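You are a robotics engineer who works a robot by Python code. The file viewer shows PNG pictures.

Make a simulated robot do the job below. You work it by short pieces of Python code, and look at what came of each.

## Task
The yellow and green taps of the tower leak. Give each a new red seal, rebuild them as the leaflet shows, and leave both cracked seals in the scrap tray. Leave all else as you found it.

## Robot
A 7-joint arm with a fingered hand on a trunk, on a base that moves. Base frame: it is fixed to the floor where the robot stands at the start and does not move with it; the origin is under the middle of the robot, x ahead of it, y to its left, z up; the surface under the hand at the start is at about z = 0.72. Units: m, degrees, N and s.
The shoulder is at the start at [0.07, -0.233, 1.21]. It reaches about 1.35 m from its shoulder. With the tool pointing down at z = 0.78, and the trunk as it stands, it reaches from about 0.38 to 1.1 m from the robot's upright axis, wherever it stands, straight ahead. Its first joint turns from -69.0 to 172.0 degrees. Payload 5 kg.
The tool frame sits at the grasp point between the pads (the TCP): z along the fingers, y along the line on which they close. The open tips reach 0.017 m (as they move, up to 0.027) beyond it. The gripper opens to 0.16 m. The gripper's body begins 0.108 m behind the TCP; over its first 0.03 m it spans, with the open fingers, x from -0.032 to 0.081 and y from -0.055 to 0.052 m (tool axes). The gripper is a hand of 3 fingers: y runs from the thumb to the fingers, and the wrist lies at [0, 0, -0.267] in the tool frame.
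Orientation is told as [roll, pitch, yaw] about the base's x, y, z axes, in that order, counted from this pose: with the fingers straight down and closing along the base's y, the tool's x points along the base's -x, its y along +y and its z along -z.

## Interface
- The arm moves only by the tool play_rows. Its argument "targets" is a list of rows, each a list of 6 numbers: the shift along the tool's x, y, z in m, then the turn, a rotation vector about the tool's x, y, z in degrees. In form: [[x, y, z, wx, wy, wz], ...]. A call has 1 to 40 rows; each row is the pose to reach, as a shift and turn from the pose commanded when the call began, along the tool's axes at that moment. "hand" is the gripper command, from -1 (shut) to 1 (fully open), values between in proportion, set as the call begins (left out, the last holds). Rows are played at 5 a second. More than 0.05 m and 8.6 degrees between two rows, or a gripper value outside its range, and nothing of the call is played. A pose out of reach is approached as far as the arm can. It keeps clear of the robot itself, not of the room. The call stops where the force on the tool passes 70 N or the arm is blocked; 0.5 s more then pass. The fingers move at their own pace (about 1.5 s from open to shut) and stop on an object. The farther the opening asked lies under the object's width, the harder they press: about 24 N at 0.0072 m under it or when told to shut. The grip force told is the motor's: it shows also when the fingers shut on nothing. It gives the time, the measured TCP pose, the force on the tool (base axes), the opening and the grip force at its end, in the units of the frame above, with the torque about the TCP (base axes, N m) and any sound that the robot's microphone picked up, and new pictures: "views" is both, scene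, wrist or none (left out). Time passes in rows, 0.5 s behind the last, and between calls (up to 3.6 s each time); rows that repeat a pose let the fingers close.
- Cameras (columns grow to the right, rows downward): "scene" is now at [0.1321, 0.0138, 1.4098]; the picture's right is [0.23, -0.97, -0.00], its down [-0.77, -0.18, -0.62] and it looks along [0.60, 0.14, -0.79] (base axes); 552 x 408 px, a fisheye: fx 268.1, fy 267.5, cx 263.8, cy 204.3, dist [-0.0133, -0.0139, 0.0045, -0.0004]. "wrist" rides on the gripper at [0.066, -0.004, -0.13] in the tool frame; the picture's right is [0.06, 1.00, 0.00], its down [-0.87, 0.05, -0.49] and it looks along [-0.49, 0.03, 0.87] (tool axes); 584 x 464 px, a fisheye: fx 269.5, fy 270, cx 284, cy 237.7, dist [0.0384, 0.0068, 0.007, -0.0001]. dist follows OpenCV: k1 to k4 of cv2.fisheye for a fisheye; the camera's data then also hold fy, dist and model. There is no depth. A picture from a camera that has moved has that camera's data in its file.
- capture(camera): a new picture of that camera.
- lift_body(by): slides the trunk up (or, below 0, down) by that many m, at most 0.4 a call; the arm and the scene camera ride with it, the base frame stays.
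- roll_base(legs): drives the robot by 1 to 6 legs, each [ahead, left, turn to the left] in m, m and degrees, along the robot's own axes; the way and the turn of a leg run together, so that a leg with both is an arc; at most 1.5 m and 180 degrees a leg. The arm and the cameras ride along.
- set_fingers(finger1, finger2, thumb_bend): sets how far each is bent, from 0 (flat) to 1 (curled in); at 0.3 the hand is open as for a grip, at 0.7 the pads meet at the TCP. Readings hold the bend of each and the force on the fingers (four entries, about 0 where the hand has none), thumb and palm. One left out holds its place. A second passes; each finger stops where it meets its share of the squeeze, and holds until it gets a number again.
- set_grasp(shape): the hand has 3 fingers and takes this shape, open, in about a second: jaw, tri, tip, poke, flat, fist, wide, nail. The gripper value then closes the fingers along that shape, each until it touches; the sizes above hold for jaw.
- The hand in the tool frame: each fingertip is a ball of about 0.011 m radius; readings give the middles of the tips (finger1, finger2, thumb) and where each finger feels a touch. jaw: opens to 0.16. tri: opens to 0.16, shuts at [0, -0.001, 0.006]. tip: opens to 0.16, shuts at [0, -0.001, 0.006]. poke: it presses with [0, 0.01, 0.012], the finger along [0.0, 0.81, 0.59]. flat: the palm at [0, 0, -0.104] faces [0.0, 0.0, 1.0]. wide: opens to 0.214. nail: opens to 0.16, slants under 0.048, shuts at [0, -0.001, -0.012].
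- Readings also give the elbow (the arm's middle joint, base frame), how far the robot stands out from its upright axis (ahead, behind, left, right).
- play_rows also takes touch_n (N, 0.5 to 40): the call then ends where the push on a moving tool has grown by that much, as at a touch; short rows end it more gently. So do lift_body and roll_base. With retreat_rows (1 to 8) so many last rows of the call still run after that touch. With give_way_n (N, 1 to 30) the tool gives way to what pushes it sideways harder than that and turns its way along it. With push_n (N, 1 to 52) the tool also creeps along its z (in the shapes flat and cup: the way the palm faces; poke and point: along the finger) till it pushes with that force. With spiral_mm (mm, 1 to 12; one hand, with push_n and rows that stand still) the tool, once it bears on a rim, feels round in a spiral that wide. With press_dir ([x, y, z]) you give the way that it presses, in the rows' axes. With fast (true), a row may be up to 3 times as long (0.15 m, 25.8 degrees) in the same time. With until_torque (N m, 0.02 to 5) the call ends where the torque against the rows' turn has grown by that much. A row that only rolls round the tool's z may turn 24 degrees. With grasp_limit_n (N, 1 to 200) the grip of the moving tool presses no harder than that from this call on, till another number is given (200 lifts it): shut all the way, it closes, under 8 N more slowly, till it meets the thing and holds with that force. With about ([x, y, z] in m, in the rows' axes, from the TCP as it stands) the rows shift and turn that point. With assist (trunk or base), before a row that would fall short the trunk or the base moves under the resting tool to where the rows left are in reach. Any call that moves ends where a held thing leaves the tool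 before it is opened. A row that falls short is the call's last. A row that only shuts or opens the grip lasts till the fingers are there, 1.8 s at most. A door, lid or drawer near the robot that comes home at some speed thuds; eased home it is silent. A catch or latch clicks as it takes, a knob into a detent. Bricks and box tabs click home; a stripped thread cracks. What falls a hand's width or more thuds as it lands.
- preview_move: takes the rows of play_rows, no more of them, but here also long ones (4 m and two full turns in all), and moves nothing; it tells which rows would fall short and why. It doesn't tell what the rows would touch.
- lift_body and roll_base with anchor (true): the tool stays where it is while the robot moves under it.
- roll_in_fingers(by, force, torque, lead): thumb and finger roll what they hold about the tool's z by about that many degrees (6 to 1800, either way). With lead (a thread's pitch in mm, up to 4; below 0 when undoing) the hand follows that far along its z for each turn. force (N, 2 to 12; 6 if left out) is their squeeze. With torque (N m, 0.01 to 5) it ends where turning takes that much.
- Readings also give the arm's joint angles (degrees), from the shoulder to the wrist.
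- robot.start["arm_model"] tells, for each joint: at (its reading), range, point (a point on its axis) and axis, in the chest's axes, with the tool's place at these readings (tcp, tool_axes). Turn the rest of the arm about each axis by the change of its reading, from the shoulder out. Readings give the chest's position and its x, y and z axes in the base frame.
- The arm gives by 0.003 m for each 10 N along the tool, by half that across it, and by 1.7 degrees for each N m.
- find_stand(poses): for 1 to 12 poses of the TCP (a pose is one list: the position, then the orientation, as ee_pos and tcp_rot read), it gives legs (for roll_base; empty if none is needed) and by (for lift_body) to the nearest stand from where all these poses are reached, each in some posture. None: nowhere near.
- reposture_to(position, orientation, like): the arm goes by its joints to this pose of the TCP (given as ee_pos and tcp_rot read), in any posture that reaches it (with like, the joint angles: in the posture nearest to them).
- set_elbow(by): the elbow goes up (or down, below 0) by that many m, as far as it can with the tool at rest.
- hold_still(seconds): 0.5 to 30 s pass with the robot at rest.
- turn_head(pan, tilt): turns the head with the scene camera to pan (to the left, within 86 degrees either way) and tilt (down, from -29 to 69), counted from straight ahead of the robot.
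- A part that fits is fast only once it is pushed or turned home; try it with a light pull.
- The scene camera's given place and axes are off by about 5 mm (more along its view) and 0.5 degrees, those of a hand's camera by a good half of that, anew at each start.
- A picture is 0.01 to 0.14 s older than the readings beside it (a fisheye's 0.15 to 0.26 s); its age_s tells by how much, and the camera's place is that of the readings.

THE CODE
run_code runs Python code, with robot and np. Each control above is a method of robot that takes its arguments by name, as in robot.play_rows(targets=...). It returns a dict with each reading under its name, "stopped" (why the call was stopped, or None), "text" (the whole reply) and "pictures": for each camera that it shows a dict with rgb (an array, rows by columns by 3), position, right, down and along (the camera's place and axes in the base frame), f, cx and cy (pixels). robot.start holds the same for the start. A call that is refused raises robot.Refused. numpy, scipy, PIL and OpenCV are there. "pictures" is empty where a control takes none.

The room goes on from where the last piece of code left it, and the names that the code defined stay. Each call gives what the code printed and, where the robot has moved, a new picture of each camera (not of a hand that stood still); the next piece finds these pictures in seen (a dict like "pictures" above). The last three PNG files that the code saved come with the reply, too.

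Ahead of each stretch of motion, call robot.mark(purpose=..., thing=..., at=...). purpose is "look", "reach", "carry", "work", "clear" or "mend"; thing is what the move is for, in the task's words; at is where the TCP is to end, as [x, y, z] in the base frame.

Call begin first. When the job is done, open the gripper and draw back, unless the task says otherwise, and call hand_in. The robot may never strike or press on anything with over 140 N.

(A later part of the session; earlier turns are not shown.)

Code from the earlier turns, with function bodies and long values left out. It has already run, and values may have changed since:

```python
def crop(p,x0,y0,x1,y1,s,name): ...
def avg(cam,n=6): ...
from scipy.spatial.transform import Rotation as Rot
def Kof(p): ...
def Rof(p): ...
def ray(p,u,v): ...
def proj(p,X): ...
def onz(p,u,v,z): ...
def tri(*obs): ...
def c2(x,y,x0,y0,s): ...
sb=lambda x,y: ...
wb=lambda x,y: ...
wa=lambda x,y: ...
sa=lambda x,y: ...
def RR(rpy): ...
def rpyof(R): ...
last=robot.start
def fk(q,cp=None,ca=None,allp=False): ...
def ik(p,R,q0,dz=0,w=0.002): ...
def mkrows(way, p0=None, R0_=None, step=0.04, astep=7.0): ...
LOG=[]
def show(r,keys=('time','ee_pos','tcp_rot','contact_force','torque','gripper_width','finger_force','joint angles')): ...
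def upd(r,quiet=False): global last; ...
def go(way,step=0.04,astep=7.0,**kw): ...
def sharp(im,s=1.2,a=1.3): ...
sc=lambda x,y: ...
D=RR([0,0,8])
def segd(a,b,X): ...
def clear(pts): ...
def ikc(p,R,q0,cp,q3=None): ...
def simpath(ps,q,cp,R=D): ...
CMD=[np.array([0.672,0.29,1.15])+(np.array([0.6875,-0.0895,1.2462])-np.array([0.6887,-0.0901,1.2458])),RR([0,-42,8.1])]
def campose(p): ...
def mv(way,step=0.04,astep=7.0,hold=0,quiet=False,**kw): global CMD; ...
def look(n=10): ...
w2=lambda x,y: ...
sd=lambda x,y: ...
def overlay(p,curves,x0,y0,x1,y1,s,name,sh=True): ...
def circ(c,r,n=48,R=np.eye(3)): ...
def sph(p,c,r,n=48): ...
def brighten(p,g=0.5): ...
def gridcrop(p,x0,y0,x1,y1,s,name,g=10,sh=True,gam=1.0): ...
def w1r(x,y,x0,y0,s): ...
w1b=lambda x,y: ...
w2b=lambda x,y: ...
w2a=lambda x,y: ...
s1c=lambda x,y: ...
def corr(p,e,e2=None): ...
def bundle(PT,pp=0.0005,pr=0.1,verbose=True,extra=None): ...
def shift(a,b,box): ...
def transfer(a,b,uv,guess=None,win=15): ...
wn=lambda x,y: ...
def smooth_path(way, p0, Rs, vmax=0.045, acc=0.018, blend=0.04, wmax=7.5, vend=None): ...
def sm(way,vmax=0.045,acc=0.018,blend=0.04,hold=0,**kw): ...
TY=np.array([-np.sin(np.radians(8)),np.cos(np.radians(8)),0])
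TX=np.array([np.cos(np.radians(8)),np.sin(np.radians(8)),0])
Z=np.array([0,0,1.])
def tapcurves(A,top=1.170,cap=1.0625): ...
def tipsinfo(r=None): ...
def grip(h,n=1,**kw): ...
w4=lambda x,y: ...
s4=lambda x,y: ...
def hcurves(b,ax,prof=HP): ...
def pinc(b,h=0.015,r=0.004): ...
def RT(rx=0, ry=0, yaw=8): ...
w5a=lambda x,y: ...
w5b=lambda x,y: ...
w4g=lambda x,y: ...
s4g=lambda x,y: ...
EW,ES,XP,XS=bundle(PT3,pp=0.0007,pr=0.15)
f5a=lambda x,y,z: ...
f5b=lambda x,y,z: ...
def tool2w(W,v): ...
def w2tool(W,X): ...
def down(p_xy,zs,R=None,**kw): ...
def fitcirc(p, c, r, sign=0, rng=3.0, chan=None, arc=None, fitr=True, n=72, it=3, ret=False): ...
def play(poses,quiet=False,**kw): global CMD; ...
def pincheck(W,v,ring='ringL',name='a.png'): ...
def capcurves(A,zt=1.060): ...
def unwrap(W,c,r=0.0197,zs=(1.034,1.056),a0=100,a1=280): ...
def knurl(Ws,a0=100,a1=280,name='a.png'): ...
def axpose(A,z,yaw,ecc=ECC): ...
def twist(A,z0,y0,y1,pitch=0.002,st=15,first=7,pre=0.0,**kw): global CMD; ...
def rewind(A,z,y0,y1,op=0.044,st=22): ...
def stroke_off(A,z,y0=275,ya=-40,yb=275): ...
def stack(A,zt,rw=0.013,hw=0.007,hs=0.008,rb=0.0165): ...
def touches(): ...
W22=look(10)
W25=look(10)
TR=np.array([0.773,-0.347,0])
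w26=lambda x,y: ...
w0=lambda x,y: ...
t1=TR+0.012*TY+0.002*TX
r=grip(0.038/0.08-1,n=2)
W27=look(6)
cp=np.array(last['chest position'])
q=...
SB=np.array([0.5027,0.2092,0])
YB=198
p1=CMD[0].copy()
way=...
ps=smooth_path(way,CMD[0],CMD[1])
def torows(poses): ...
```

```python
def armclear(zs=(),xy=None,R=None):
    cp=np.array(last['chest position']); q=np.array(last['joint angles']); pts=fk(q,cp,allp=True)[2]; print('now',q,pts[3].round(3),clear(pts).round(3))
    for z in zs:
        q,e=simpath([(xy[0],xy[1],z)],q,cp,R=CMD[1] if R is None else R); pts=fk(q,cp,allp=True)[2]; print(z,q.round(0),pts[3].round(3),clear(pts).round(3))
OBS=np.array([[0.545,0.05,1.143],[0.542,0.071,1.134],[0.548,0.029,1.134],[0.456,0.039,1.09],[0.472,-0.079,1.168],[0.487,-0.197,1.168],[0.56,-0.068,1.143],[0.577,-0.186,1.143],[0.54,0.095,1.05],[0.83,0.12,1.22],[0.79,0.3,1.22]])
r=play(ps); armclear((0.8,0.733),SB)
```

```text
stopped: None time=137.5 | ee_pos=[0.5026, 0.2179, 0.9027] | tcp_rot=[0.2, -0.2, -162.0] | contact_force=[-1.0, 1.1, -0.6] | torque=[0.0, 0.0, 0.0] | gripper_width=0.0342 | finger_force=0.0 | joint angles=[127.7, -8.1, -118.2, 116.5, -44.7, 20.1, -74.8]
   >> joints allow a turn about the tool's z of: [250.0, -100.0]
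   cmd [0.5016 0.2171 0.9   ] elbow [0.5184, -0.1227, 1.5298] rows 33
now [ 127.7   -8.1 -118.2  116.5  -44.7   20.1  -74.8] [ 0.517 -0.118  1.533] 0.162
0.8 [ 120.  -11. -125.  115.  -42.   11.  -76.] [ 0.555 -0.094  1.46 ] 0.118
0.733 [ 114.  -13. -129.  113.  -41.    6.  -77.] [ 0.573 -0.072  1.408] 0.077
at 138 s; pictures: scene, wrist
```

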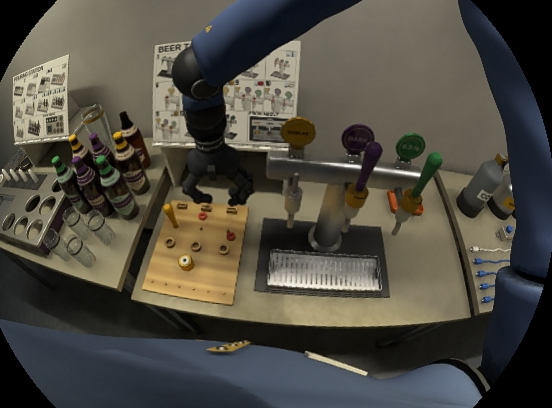

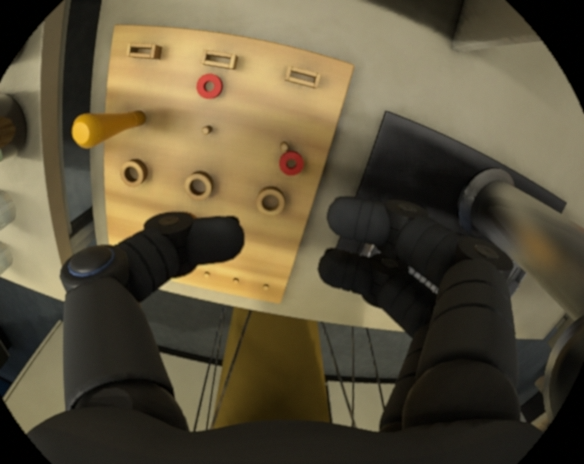

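```python
RB=RT(0,0,YB)
r=sm([(SB+0.768*Z,RB)],hold=1); armclear((0.733,),SB)
W28=look(12); W28c=corr(W28,EW); S28=avg('scene',4)
RED=[1,-1,0]
def findred(Wc,c,z,r=0.013,rad=0.02):
    img=Wc['rgb'].astype(float); m=(img[...,0]>1.9*img[...,1])&(img[...,0]>50)&(img[...,2]>0.6*img[...,1])
    vs,us=np.nonzero(m); u0=proj(Wc,[c[0],c[1],z]); k=np.hypot(us-u0[0],vs-u0[1])<45
    return onz(Wc,us[k].mean(),vs[k].mean(),z-0.002)+0.002*Z
s=findred(W28c,SB,0.740); f=fitcirc(W28c,s,0.013,sign=-1,chan=RED,rng=2,arc=[(110,290)]); fh=fitcirc(W28c,s,0.013,sign=-1,chan=RED,rng=2); print(s,f,fh,w2tool(W28,f[0]))
overlay(W28c,[circ(f[0],f[1]),circ(f[0]-0.007*Z,f[1])],200,130,380,310,6,'a.png')
```

```text
stopped: None time=139.6 | ee_pos=[0.5005, 0.2092, 0.7686] | tcp_rot=[0.2, -0.2, -162.1] | contact_force=[0.1, 0.4, -0.9] | torque=[0.0, 0.04, 0.01] | gripper_width=0.0342 | finger_force=0.1 | joint angles=[115.3, -11.0, -123.9, 114.5, -45.7, 8.4, -76.9]
   >> joints allow a turn about the tool's z of: [250.0, -100.0]
   cmd [0.5027 0.2092 0.768 ] elbow [0.5702, -0.0968, 1.4222] rows 7
now [ 115.3  -11.  -123.9  114.5  -45.7    8.4  -76.9] [ 0.573 -0.092  1.421] 0.1
0.733 [ 112.  -12. -127.  113.  -44.    6.  -78.] [ 0.583 -0.087  1.391] 0.07
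cam-tcp [0.5007 0.2103 0.7689] [   0.17   -0.19 -162.2 ]
[0.5066 0.2116 0.74  ] (array([0.5014, 0.2107, 0.74  ]), np.float64(0.0132302374353002), np.float64(0.15518488585159743)) (array([0.5009, 0.2107, 0.74  ]), np.float64(0.012979724343692772), np.float64(0.1295045210055602)) [ 0.0009 -0.0003  0.0289]
at 140 s; pictures: scene, wrist, a.png
```

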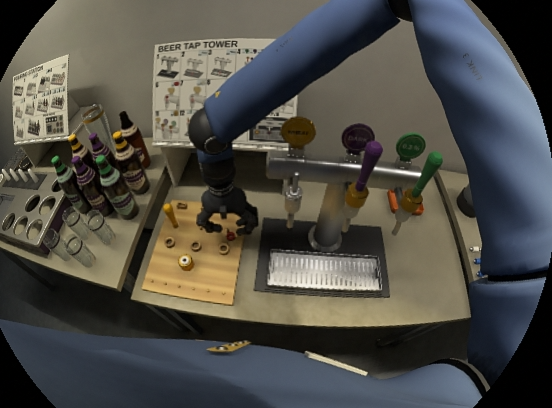

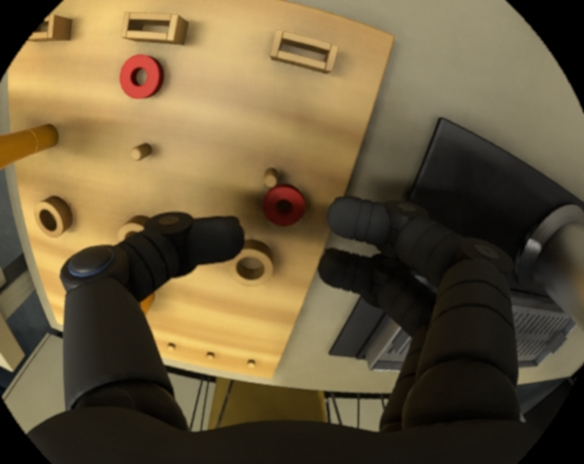

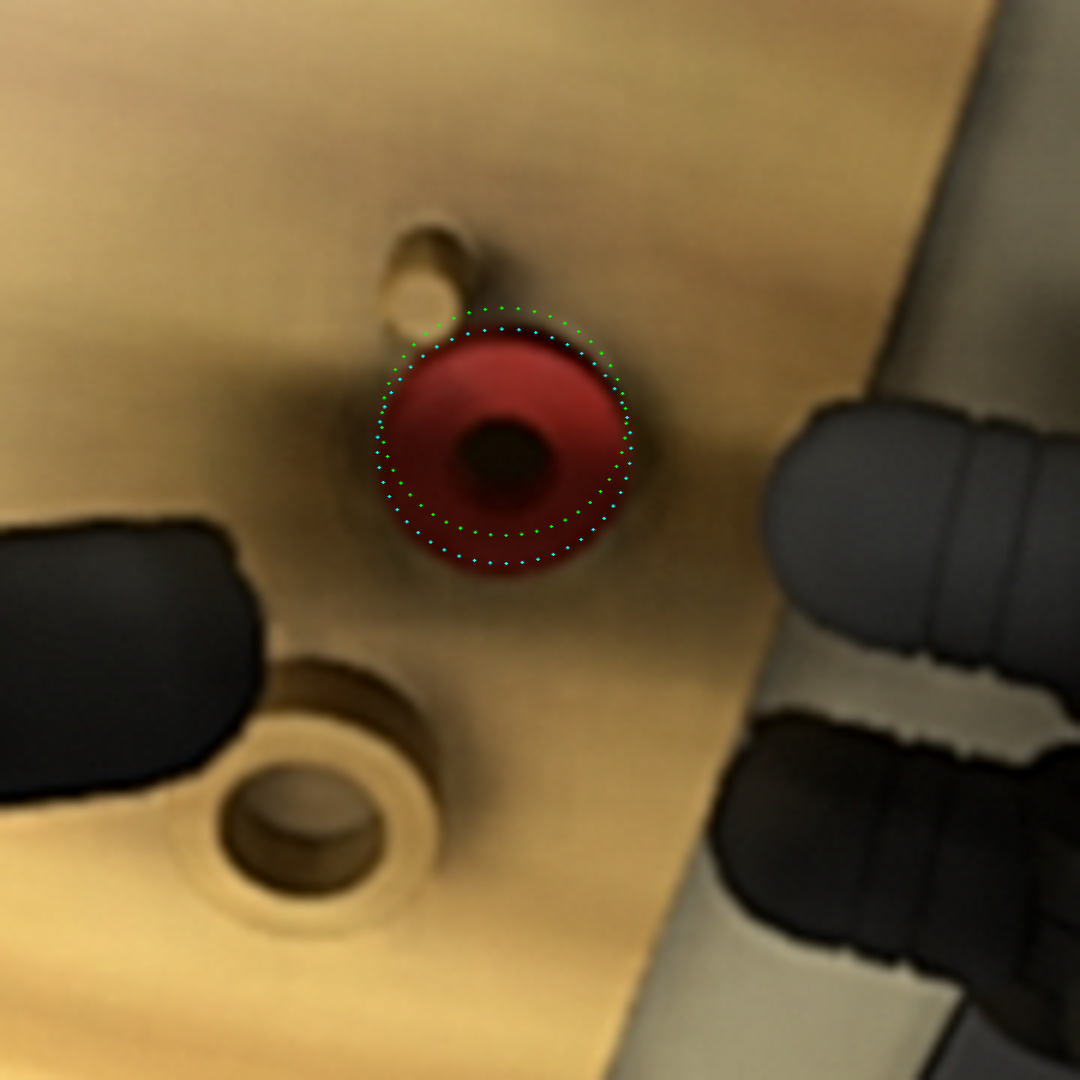

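```python
robot.mark(purpose='reach',thing='new red seal for the yellow tap',at=[SB[0],SB[1],0.732])
r=upd(robot.set_elbow(by=0.06)); armclear((0.733,),SB)
S28=avg('scene',3); pts=fk(np.array(last['joint angles']),allp=True)[2]
overlay(corr(S28,ES),[np.linspace(pts[3],pts[4],30),OBS],170,0,420,200,5,'a.png')
W28=look(10); W28c=corr(W28,EW)
f=fitcirc(W28c,f[0],0.013,sign=-1,chan=RED,rng=2.5); print(f,w2tool(W28,f[0]))
overlay(W28c,[circ(f[0],f[1]),circ(f[0]-0.007*Z,f[1])],230,150,350,260,6,'b.png')
```

```text
stopped: None time=140.6 | ee_pos=[0.5006, 0.2107, 0.7706] | tcp_rot=[0.3, -0.2, -162.1] | contact_force=[0.5, 0.1, 0.8] | torque=[0.04, -0.03, -0.03] | gripper_width=0.0342 | finger_force=0.1 | joint angles=[123.8, -17.3, -131.9, 115.1, -31.5, 11.2, -72.4]
now [ 123.8  -17.3 -131.9  115.1  -31.5   11.2  -72.4] [ 0.522 -0.036  1.481] 0.12
0.733 [ 120.  -18. -135.  114.  -30.    9.  -74.] [ 0.537 -0.028  1.449] 0.096
cam-tcp [0.4996 0.2111 0.768 ] [   0.29   -0.16 -162.16]
(array([0.4996, 0.2103, 0.74  ]), np.float64(0.013431640778112302), np.float64(0.10387635919678509)) [-0.0003  0.0007  0.028 ]
at 141 s; pictures: scene, wrist, a.png, b.png
```

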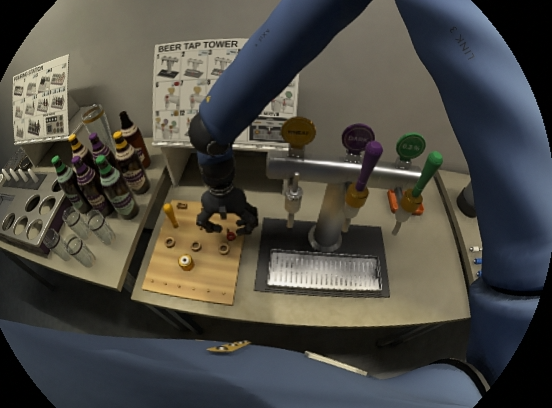

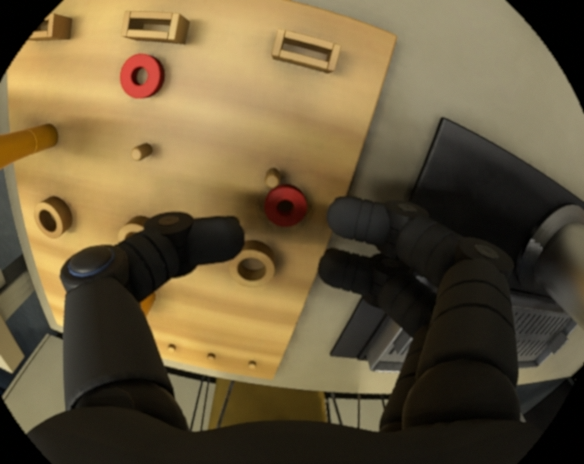

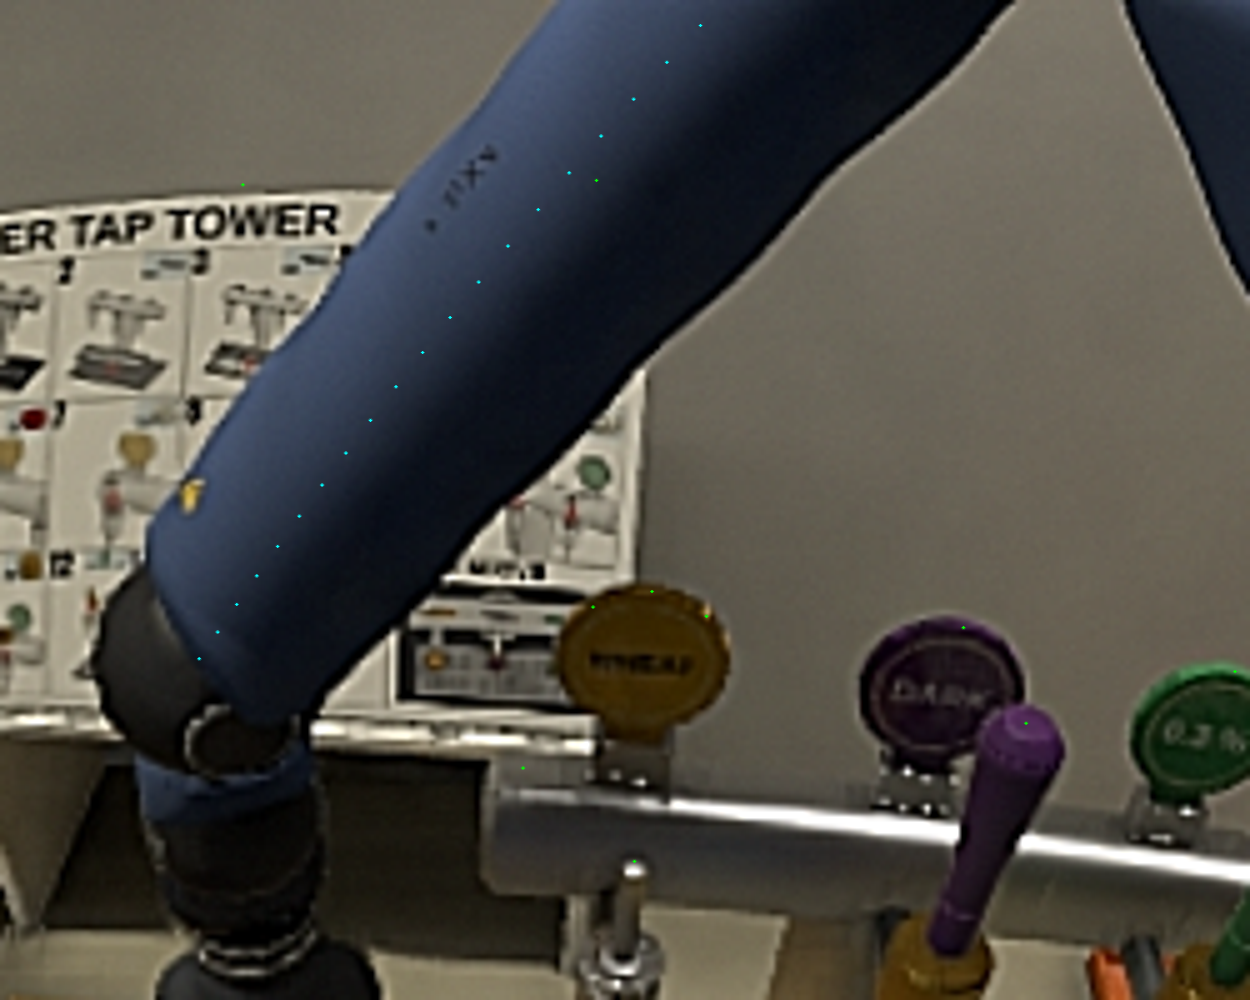

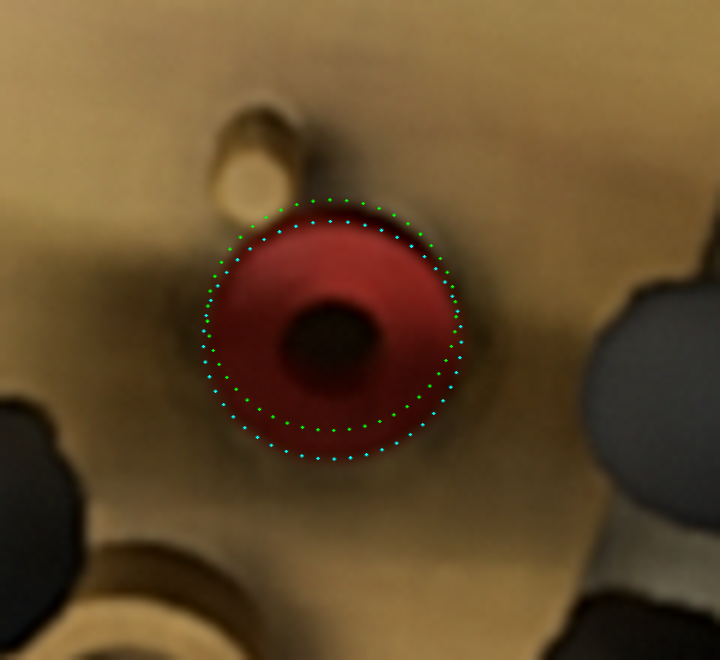

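```python
c=CMD[0].copy()
r=down(c,[0.762,0.755,0.749,0.744,0.740,0.737,0.734,0.731,0.728,0.726],touch_n=3); armclear()
W29=look(6); gridcrop(W29,200,150,380,310,5,'a.png',gam=0.7)
```

```text
stopped: stopped in row 10: the force on the tool changed by as much as was asked; the commanded pose now lies on the row's line, as far along as the tool got time=143.3 | ee_pos=[0.5012, 0.208, 0.7308] | tcp_rot=[0.2, -0.2, -162.1] | contact_force=[0.2, -0.4, 0.7] | torque=[-0.03, 0.02, -0.02] | gripper_width=0.0347 | finger_force=0.1 | joint angles=[110.6, -11.1, -125.0, 112.9, -47.2, 5.1, -78.5]
   >> touch: [[0.0189, 0.0236, -0.0008], -, -]
   >> joints allow a turn about the tool's z of: [260.0, -100.0]
   >> stopped in row 10: the force on the tool changed by as much as was asked; the commanded pose now lies on the row's line, as far along as the tool got
   cmd [0.5027 0.2092 0.7308] elbow [0.5864, -0.0936, 1.3821] rows 10
now [ 110.6  -11.1 -125.   112.9  -47.2    5.1  -78.5] [ 0.587 -0.092  1.38 ] 0.069
cam-tcp [0.4998 0.2093 0.7306] [   0.17   -0.34 -162.16]
at 143 s; pictures: scene, wrist, a.png
```

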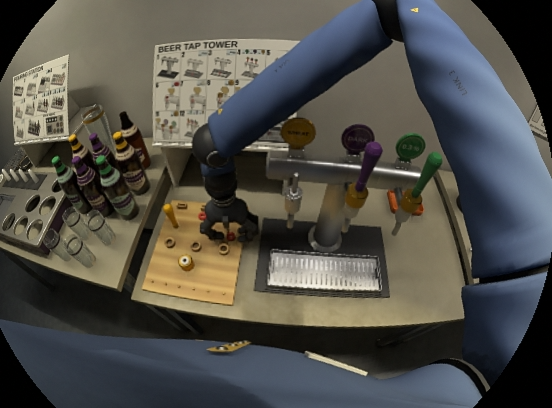

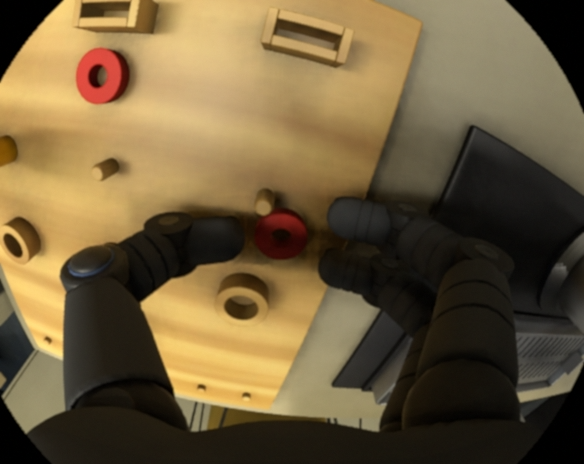

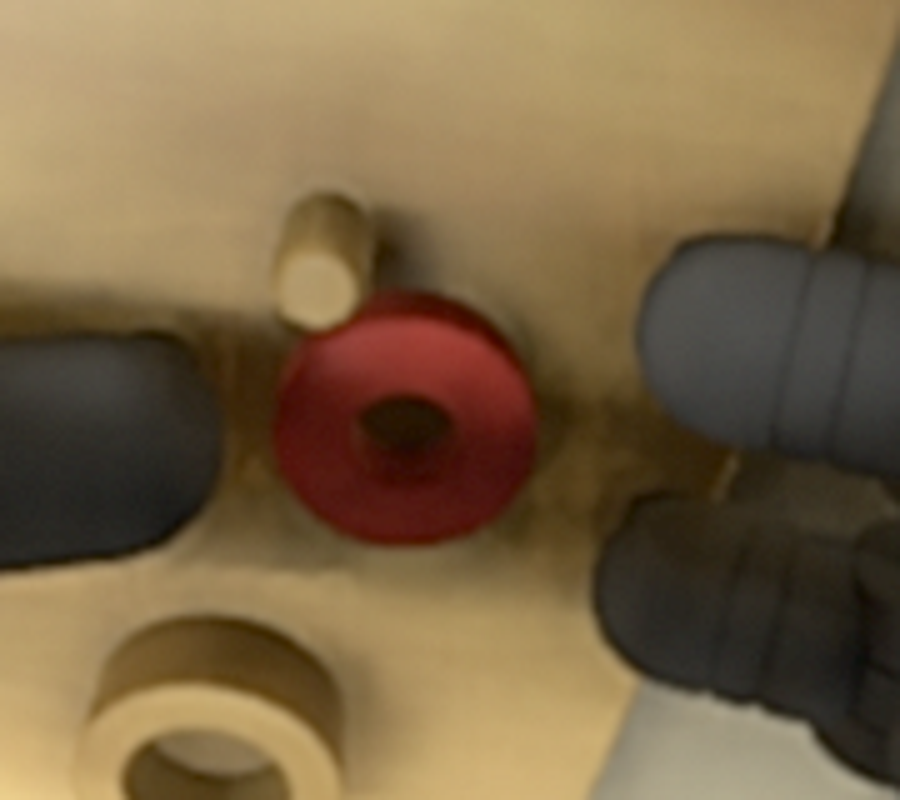

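```python
S29=avg('scene',8); gridcrop(S29,240,80,350,190,9,'a.png',gam=0.7); gridcrop(S28,240,80,350,190,9,'b.png',gam=0.7)
for r_ in LOG[-6:]: print(r_['time'],r_['ee_pos'],r_['joint angles'])
W29c=corr(W29,EW); f=fitcirc(W29c,f[0],0.013,sign=-1,chan=RED,rng=3); print(f,w2tool(W29,f[0]))
```

```text
128.8 [0.7724, -0.3347, 0.75] [104.6, 43.8, -124.5, 99.6, -64.7, 6.1, 46.0]
130.5 [0.7721, -0.3348, 0.7503] [104.7, 43.8, -124.5, 99.7, -64.7, 6.1, 46.0]
137.5 [0.5026, 0.2179, 0.9027] [127.7, -8.1, -118.2, 116.5, -44.7, 20.1, -74.8]
139.6 [0.5005, 0.2092, 0.7686] [115.3, -11.0, -123.9, 114.5, -45.7, 8.4, -76.9]
140.6 [0.5006, 0.2107, 0.7706] [123.8, -17.3, -131.9, 115.1, -31.5, 11.2, -72.4]
143.3 [0.5012, 0.208, 0.7308] [110.6, -11.1, -125.0, 112.9, -47.2, 5.1, -78.5]
(array([0.4984, 0.2106, 0.74  ]), np.float64(0.013276835088196506), np.float64(0.14694121783069897)) [-0.0009 -0.0016 -0.0094]
at 143 s; pictures: a.png, b.png
```

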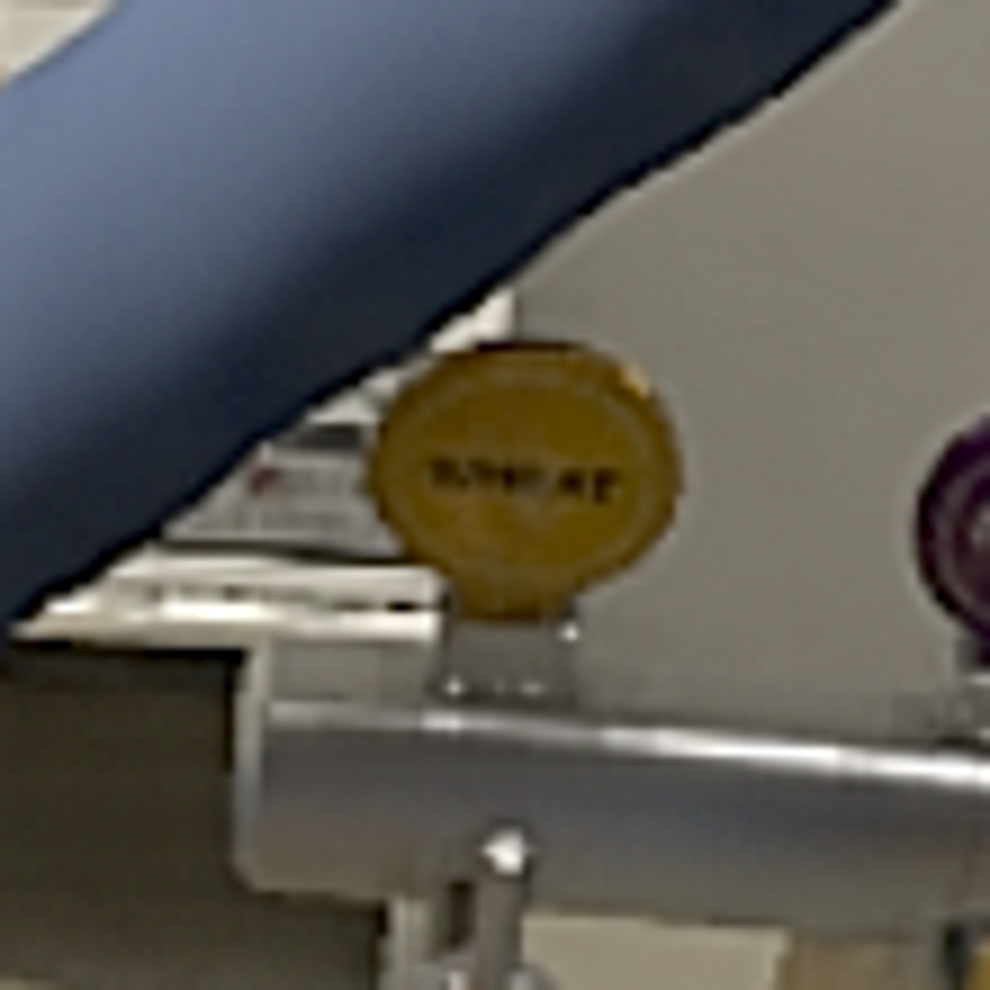

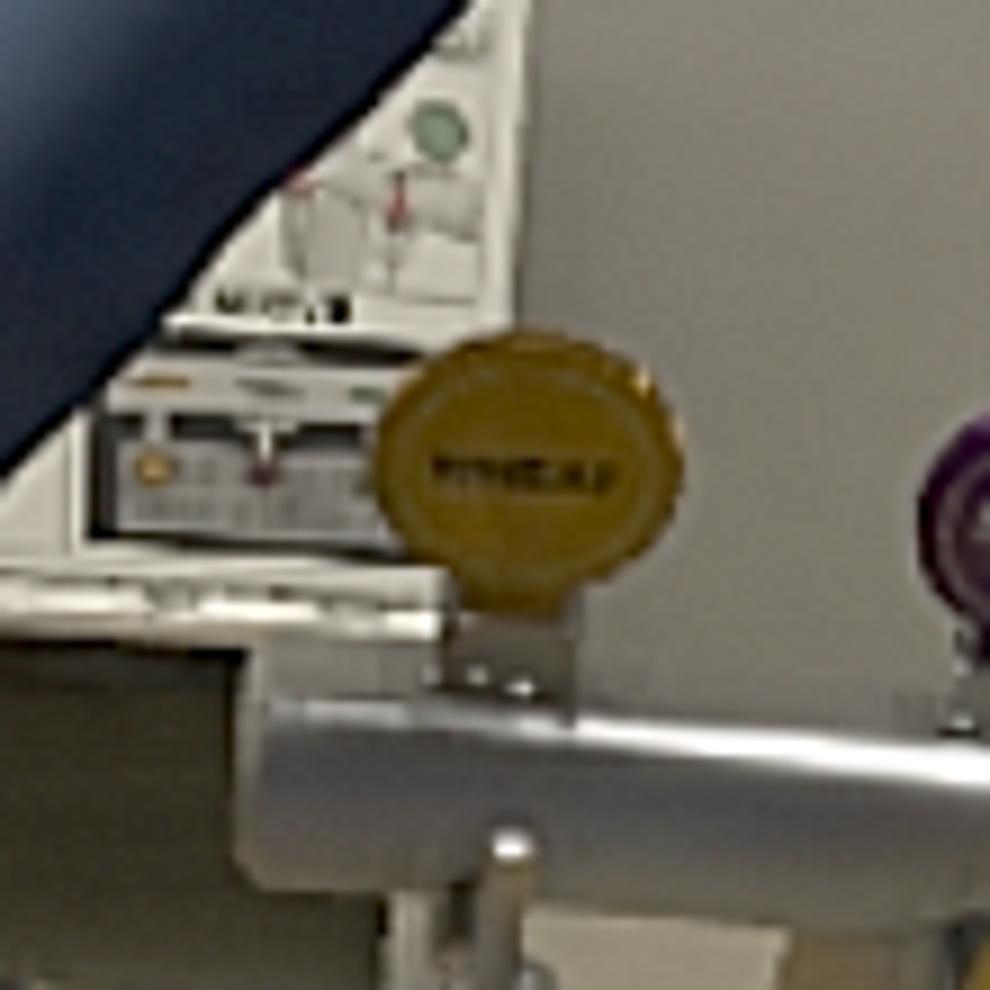

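```python
r=upd(robot.set_elbow(by=0.10)); armclear()
W29=look(6); W29c=corr(W29,EW); f=fitcirc(W29c,f[0],0.013,sign=-1,chan=RED,rng=3); print(f,w2tool(W29,f[0]))
```

```text
stopped: None time=144.8 | ee_pos=[0.5025, 0.2084, 0.7312] | tcp_rot=[0.2, -0.2, -162.1] | contact_force=[0.2, -0.2, 0.1] | torque=[0.0, -0.01, 0.0] | gripper_width=0.0345 | finger_force=0.0 | joint angles=[123.3, -21.4, -137.0, 113.8, -25.8, 9.6, -71.2]
   >> touch: [[0.0193, 0.0245, -0.0011], -, -]
now [ 123.3  -21.4 -137.   113.8  -25.8    9.6  -71.2] [ 0.514 -0.     1.467] 0.11
cam-tcp [0.5026 0.21   0.7302] [   0.12   -0.38 -162.16]
(array([0.5017, 0.2098, 0.74  ]), np.float64(0.013308524889447901), np.float64(0.1235454095673216)) [-0.001  -0.     -0.0098]
at 145 s; pictures: scene, wrist
```

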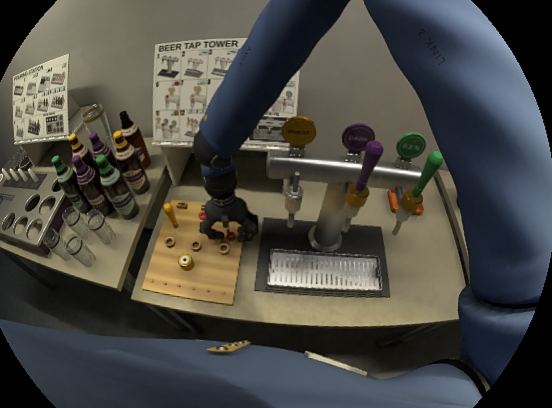

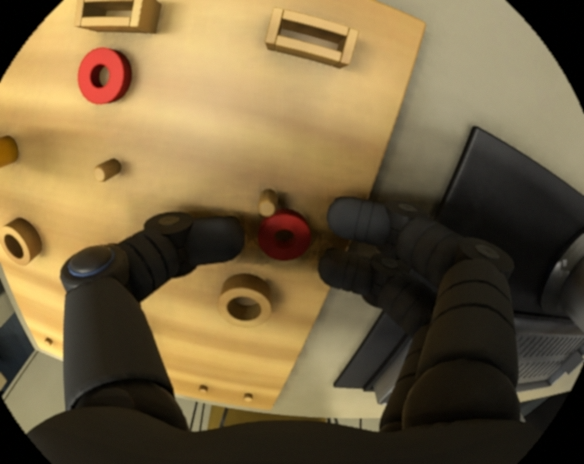

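```python
r=grip(-1,n=1,grasp_limit_n=6); touches(); armclear()
```

```text
stopped: None time=145.5 | ee_pos=[0.5023, 0.2086, 0.7312] | tcp_rot=[0.2, -0.2, -162.1] | contact_force=[0.1, -0.4, -0.1] | torque=[-0.01, 0.02, 0.0] | gripper_width=0.0243 | finger_force=0.1 | joint angles=[123.2, -21.4, -136.9, 113.9, -25.8, 9.6, -71.2]
   >> mean force: [-0.14, -0.3, 0.2]
   >> joints allow a turn about the tool's z of: [260.0, 0.0]
   cmd [0.5027 0.2092 0.7308] elbow [0.5125, -0.0062, 1.4654] rows 1
tips [[0.0152, 0.0214, -0.0117], [-0.0144, 0.0219, -0.0112], [0.0003, -0.0231, -0.0132]] forces [0.0, 0.1, 0.0, 0.0, 0.2, 0.0] bend [0.7, 0.7, 0.56] | centre(tool,mm) [0.1 1.7] R 24.8
touch None
now [ 123.2  -21.4 -136.9  113.9  -25.8    9.6  -71.2] [0.515 0.    1.466] 0.11
at 146 s; pictures: scene, wrist
```

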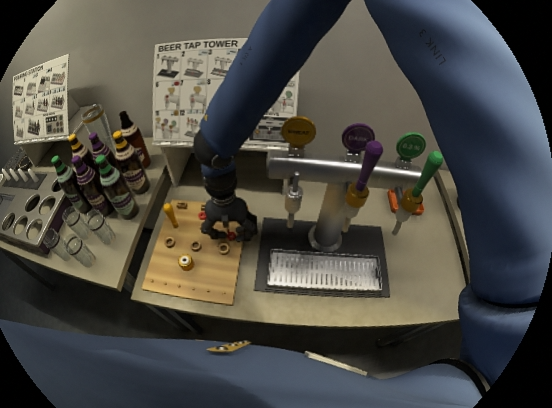

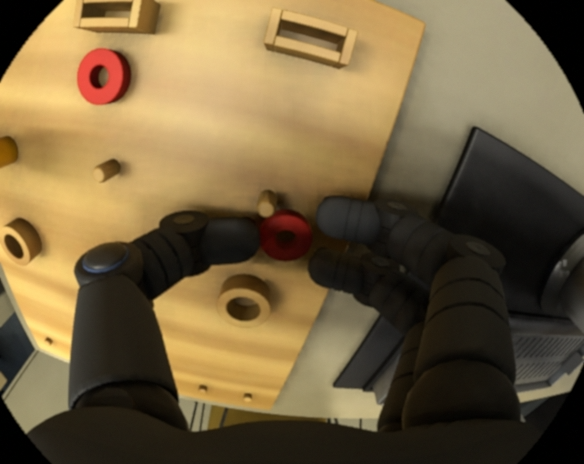

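```python
r=upd(robot.hold_still(seconds=0.8)); tipsinfo(); touches()
W30=look(10); gridcrop(W30,200,150,380,310,5,'a.png',gam=0.7)
```

```text
stopped: None time=146.5 | ee_pos=[0.5023, 0.2085, 0.7313] | tcp_rot=[0.2, -0.2, -162.1] | contact_force=[0.5, 0.1, 1.4] | torque=[-0.01, 0.02, 0.01] | gripper_width=0.0154 | finger_force=4.5 | joint angles=[123.2, -21.4, -136.9, 113.9, -25.8, 9.6, -71.2]
   >> mean force: [0.26, -0.14, 0.64]
   >> touch: [[0.0082, 0.0109, -0.0055], [-0.0098, 0.0113, -0.0038], [-0.0025, -0.0133, -0.0098]]
tips [[0.0151, 0.0177, -0.0115], [-0.0149, 0.0172, -0.0106], [-0.0006, -0.0229, -0.0129]] forces [1.1, 2.1, 0.1, 0.0, 3.3, 0.0] bend [0.72, 0.71, 0.56] | centre(tool,mm) [0.4 0.1] R 23.0
touch centre [-1.   0.5] r 13.9 z [-5.5 -3.8 -9.8]
cam-tcp [0.5023 0.2101 0.7302] [   0.13   -0.37 -162.15]
at 146 s; pictures: scene, wrist, a.png
```

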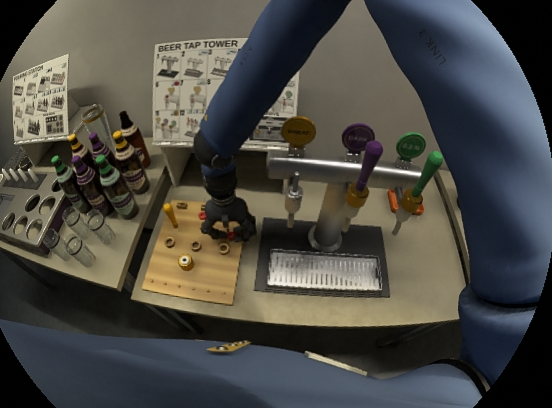

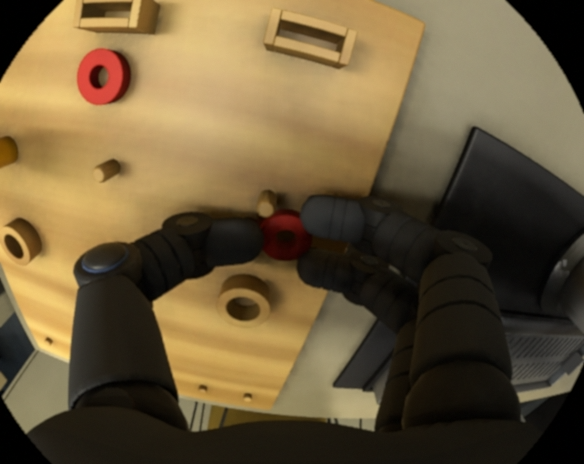

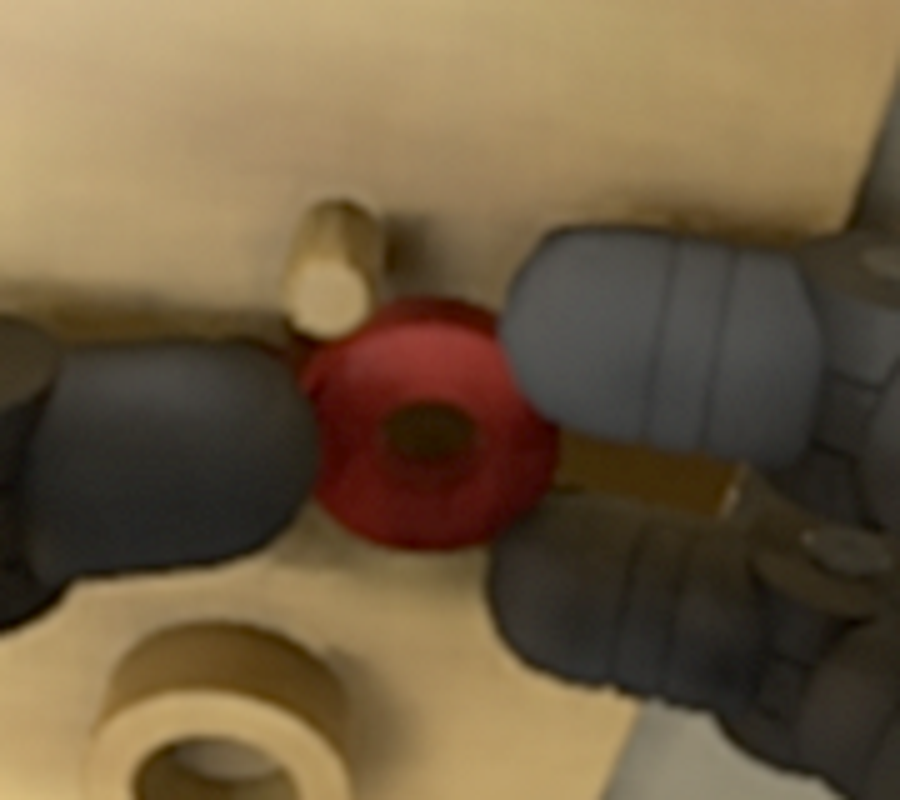

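```python
robot.mark(purpose='carry',thing='new red seal for the yellow tap',at=[0.4564,0.0383,1.0425])
p1=CMD[0].copy()
r=play([(p1+Z*d,RB) for d in (0.004,0.012,0.02,0.03,0.045)],quiet=True); tipsinfo(); touches(); armclear()
if 0.011<r['gripper_width']<0.018:
    hov=np.array([0.4564,0.0383,1.128])
    r=sm([(np.array([0.47,0.225,0.95]),RT(0,0,130),0.06),(np.array([0.455,0.20,1.125]),RT(0,0,62),0.06),(hov,D)],hold=1); tipsinfo(); touches()
    W31=look(20); gridcrop(W31,230,140,350,280,8,'a.png',gam=0.8)
```

```text
tips [[0.0151, 0.0177, -0.0115], [-0.0149, 0.0172, -0.0106], [-0.0003, -0.021, -0.0133]] forces [1.5, 2.1, 0.0, 0.1, 3.3, 0.0] bend [0.72, 0.71, 0.56] | centre(tool,mm) [0.4 1.1] R 22.2
touch centre [-0.3  1.4] r 13.0 z [-4.9 -3.8 -8.7]
now [ 120.8  -13.8 -127.9  115.4  -38.1   10.5  -74.4] [ 0.543 -0.068  1.462] 0.115
stopped: None time=154.0 | ee_pos=[0.455, 0.039, 1.1299] | tcp_rot=[-0.2, 0.4, 7.8] | contact_force=[-0.3, -0.1, -0.7] | torque=[0.0, -0.02, 0.0] | gripper_width=0.0151 | finger_force=4.3 | joint angles=[131.7, 20.1, -93.2, 130.8, -70.9, 36.8, 108.0]
   >> touch: [[0.0089, 0.0102, -0.0034], [-0.0084, 0.0109, -0.0033], [-0.0021, -0.0131, -0.0081]]
   >> joints allow a turn about the tool's z of: [60.0, -280.0]
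   cmd [0.4564 0.0383 1.128 ] elbow [0.4775, -0.3924, 1.5636] rows 30
tips [[0.0151, 0.0177, -0.0115], [-0.0149, 0.0172, -0.0106], [0.0003, -0.0217, -0.0132]] forces [2.6, 3.2, 0.0, 0.1, 3.6, 0.0] bend [0.72, 0.72, 0.56] | centre(tool,mm) [0.4 0.8] R 22.5
touch centre [-0.2  0.2] r 13.5 z [-3.4 -3.3 -8.1]
cam-tcp [0.4557 0.038  1.1288] [-0.2   0.29  7.76]
at 154 s; pictures: scene, wrist, a.png
```

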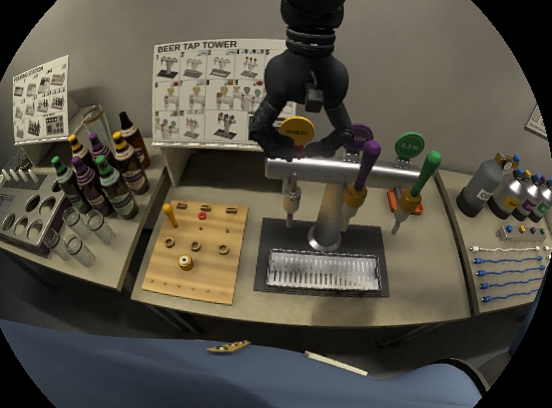

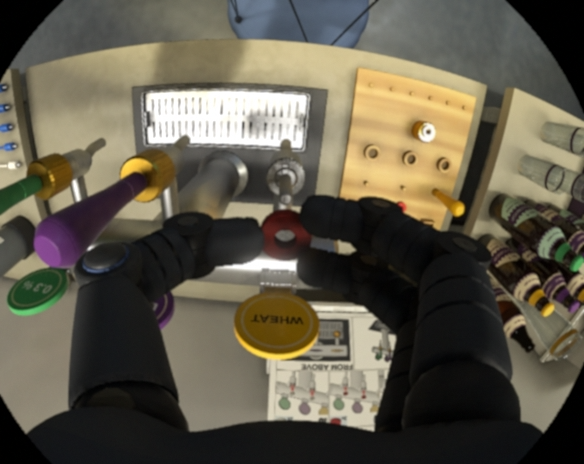

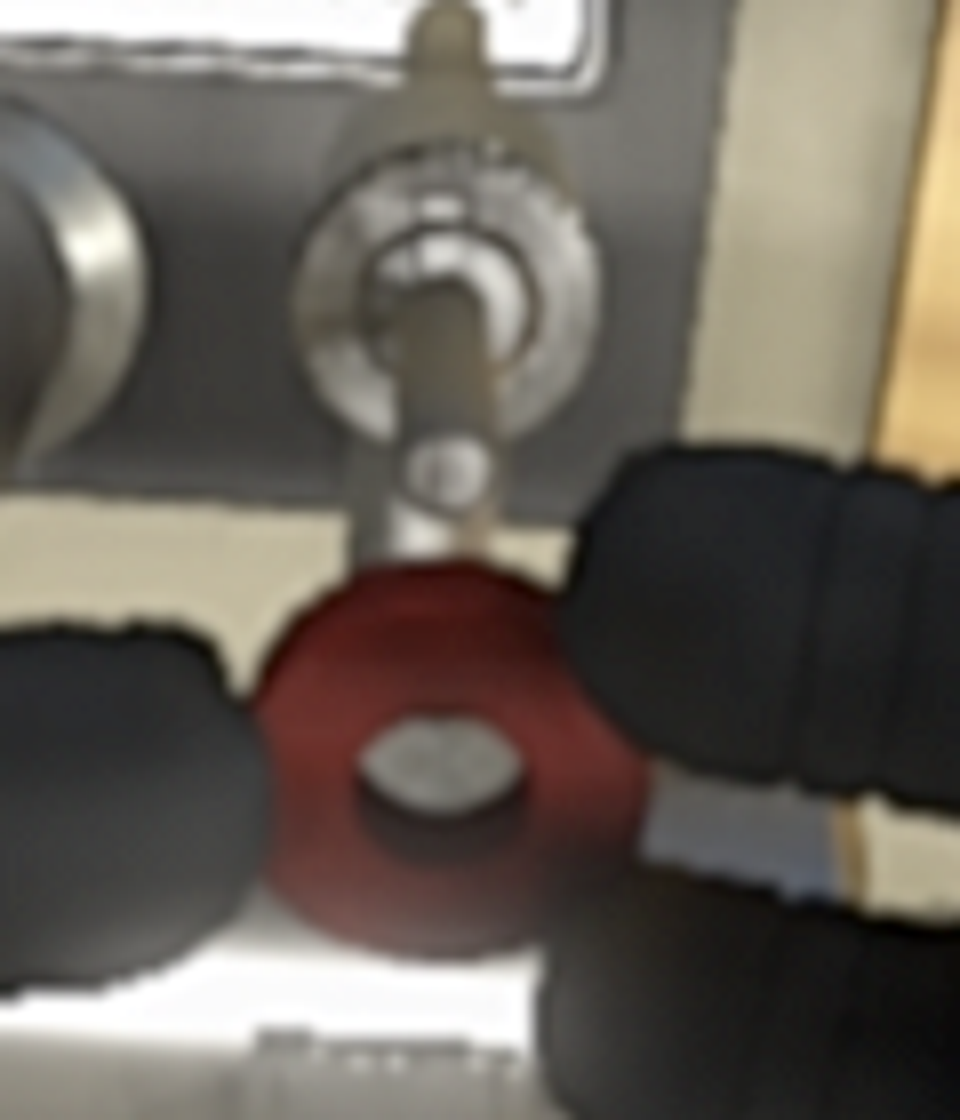

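```python
ZT=1.0865
def tp(W,u,v,z): return w2tool(W,onz(corr(W,EW),u,v,z))
def tpz(W,u,v,zt): return tp(W,u,v,W['tcp'][2]-zt)   # point at tool height zt
print('check old seal on stem',tp(W25,*c2(505,572,200,150,6),ZT),tpz(W25,*c2(507,497,200,150,6),-0.007))
print('check ring on stem',tp(W22,*c2(522,592,200,150,6),ZT),tpz(W22,*c2(524,515,200,150,6),-0.008))
tipT=tp(W31,*c2(448,472,230,140,8),ZT); baseT=tp(W31,*c2(449,313,230,140,8),1.041)
holeT=tpz(W31,*c2(443,765,230,140,8),-0.006); print('tip',tipT,'base',baseT,'hole',holeT, tpz(W31,*c2(443,788,230,140,8),-0.0095))
# offset in the base frame, for a straight vertical descent
need=tool2w(W31,tipT)-tool2w(W31,holeT); print('need',need)
```

```text
check old seal on stem [-0.0014  0.     -0.0162] [ 0.0005  0.0001 -0.007 ]
check ring on stem [-0.0008  0.0013 -0.02  ] [-0.0006  0.0016 -0.008 ]
tip [-0.0002  0.0011  0.0423] base [-0.0001  0.0015  0.0878] hole [-0.0016  0.0006 -0.006 ] [-0.0014  0.0006 -0.0095]
need [-0.0017  0.0001 -0.0483]
at 154 s; pictures: none, as the robot has not moved
```

```python
c=CMD[0]+np.array([-0.0018,0.0001,0])
r=down(c,[1.120,1.108,1.099,1.0955,1.095,1.095],quiet=True)
W32=look(16); W32c=corr(W32,EW)
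b0=fitcirc(corr(W31,EW),tool2w(W31,baseT),0.0155,rng=1.5,arc=[(70,130),(230,290)]); print(b0)
b1=fitcirc(W32c,b0[0],b0[1],rng=2.5,arc=[(95,140),(220,265)],fitr=False); print(b1)
A=tool2w(W31,tipT)-b0[0]+b1[0]; print('need',A-tool2w(W32,holeT))
overlay(W32c,[circ(b1[0],b1[1]),circ(A,0.0035,20),circ(tool2w(W32,holeT),0.0053,30)],230,140,350,280,8,'a.png')
```

```text
cam-tcp [0.4532 0.0373 1.0944] [-0.15 -0.09  7.71]
(array([0.4545, 0.0389, 1.041 ]), np.float64(0.015548215982215109), np.float64(0.11733821430872926))
(array([0.4544, 0.0384, 1.041 ]), np.float64(0.015548215982215109), np.float64(0.14107542017989125))
need [ 0.0006  0.0003 -0.0139]
at 155 s; pictures: scene, wrist, a.png
```

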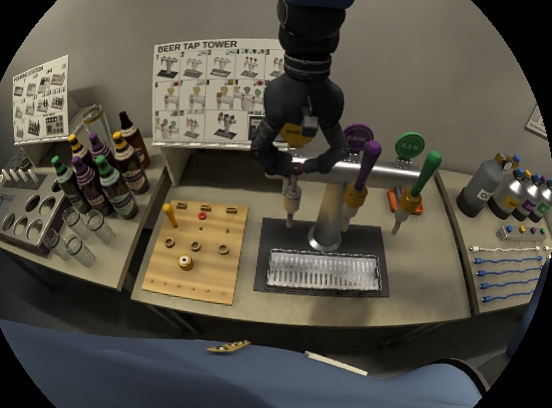

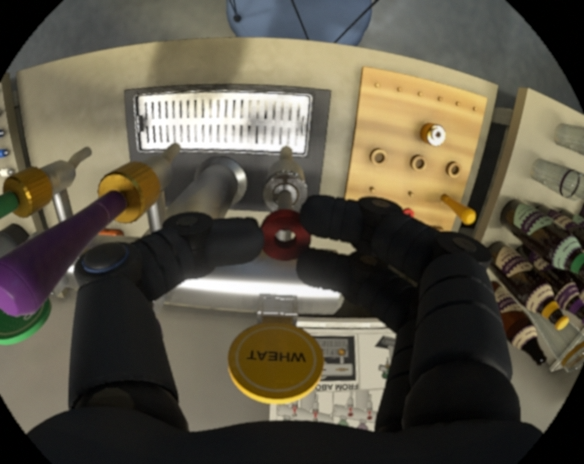

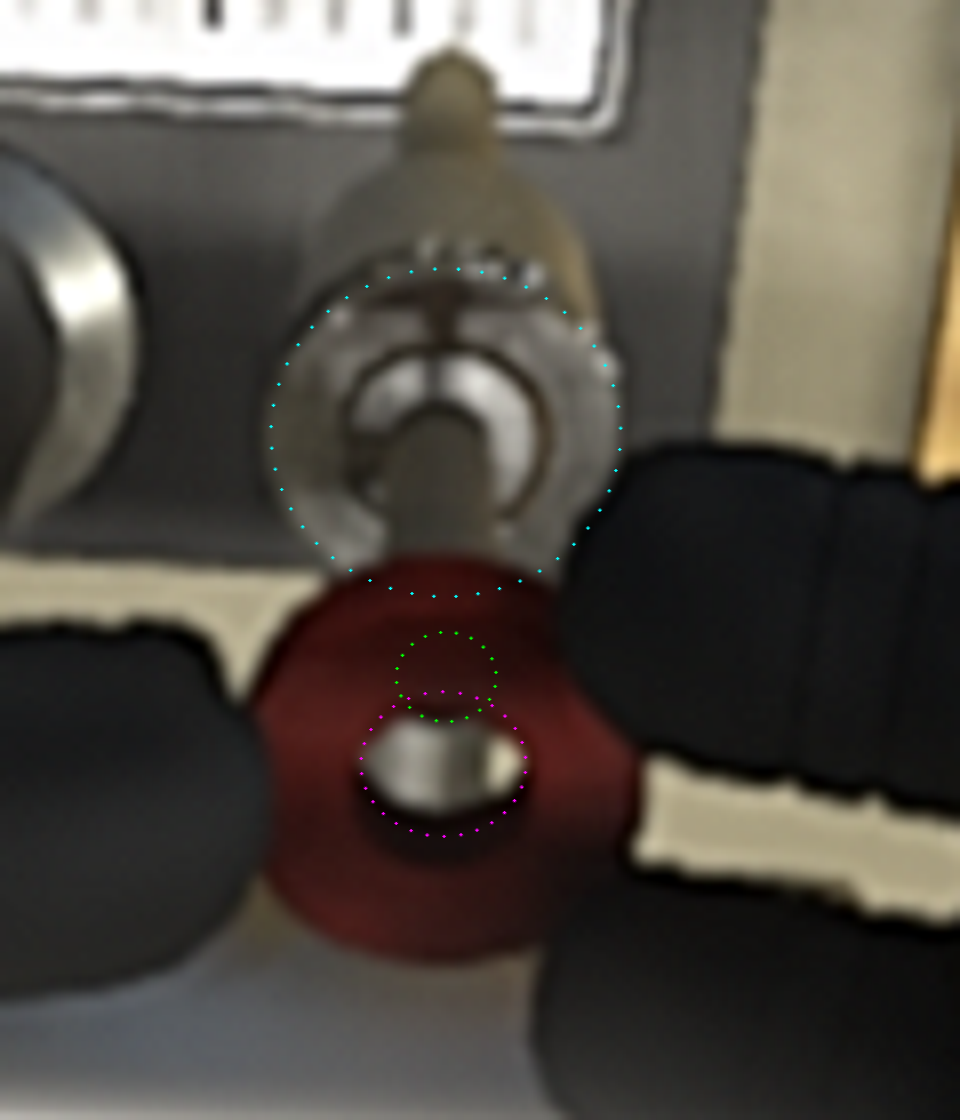

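```python
c=CMD[0]+np.array([0.0004,0.0002,0])
r=down(c,[1.092,1.089,1.086,1.083,1.080,1.076,1.071,1.066,1.061,1.056,1.051,1.047,1.044,1.041,1.039,1.037,1.035],touch_n=3); tipsinfo(); touches()
W33=look(10); gridcrop(W33,220,150,360,310,6,'a.png',gam=0.8); S33=avg('scene',8); gridcrop(S33,255,150,335,230,12,'c.png',gam=0.7)
```

```text
stopped: stopped in row 17: the force on the tool changed by as much as was asked; the commanded pose now lies on the row's line, as far along as the tool got time=159.3 | ee_pos=[0.4542, 0.0372, 1.0391] | tcp_rot=[-0.1, -0.1, 7.8] | contact_force=[-0.1, -0.1, 1.5] | torque=[-0.03, 0.03, -0.01] | gripper_width=0.0152 | finger_force=5.2 | joint angles=[125.5, 18.1, -97.3, 134.8, -68.4, 26.2, 111.7]
   >> touch: [[0.0088, 0.0098, -0.0043], [-0.0087, 0.0101, -0.0032], [-0.0018, -0.0131, -0.0071]]
   >> joints allow a turn about the tool's z of: [60.0, -280.0]
   >> stopped in row 17: the force on the tool changed by as much as was asked; the commanded pose now lies on the row's line, as far along as the tool got
   cmd [0.455  0.0386 1.0391] elbow [0.5189, -0.3721, 1.5174] rows 17
tips [[0.0145, 0.0165, -0.0118], [-0.0148, 0.0175, -0.0115], [0.0003, -0.0217, -0.0132]] forces [1.4, 3.4, 0.0, 0.0, 3.7, 0.0] bend [0.72, 0.72, 0.56] | centre(tool,mm) [-0.7  0.4] R 22.1
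touch centre [-0.1  0. ] r 13.2 z [-4.3 -3.2 -7.1]
cam-tcp [0.4541 0.0389 1.0386] [-0.06 -0.15  7.82]
at 159 s; pictures: scene, wrist, a.png, c.png
```

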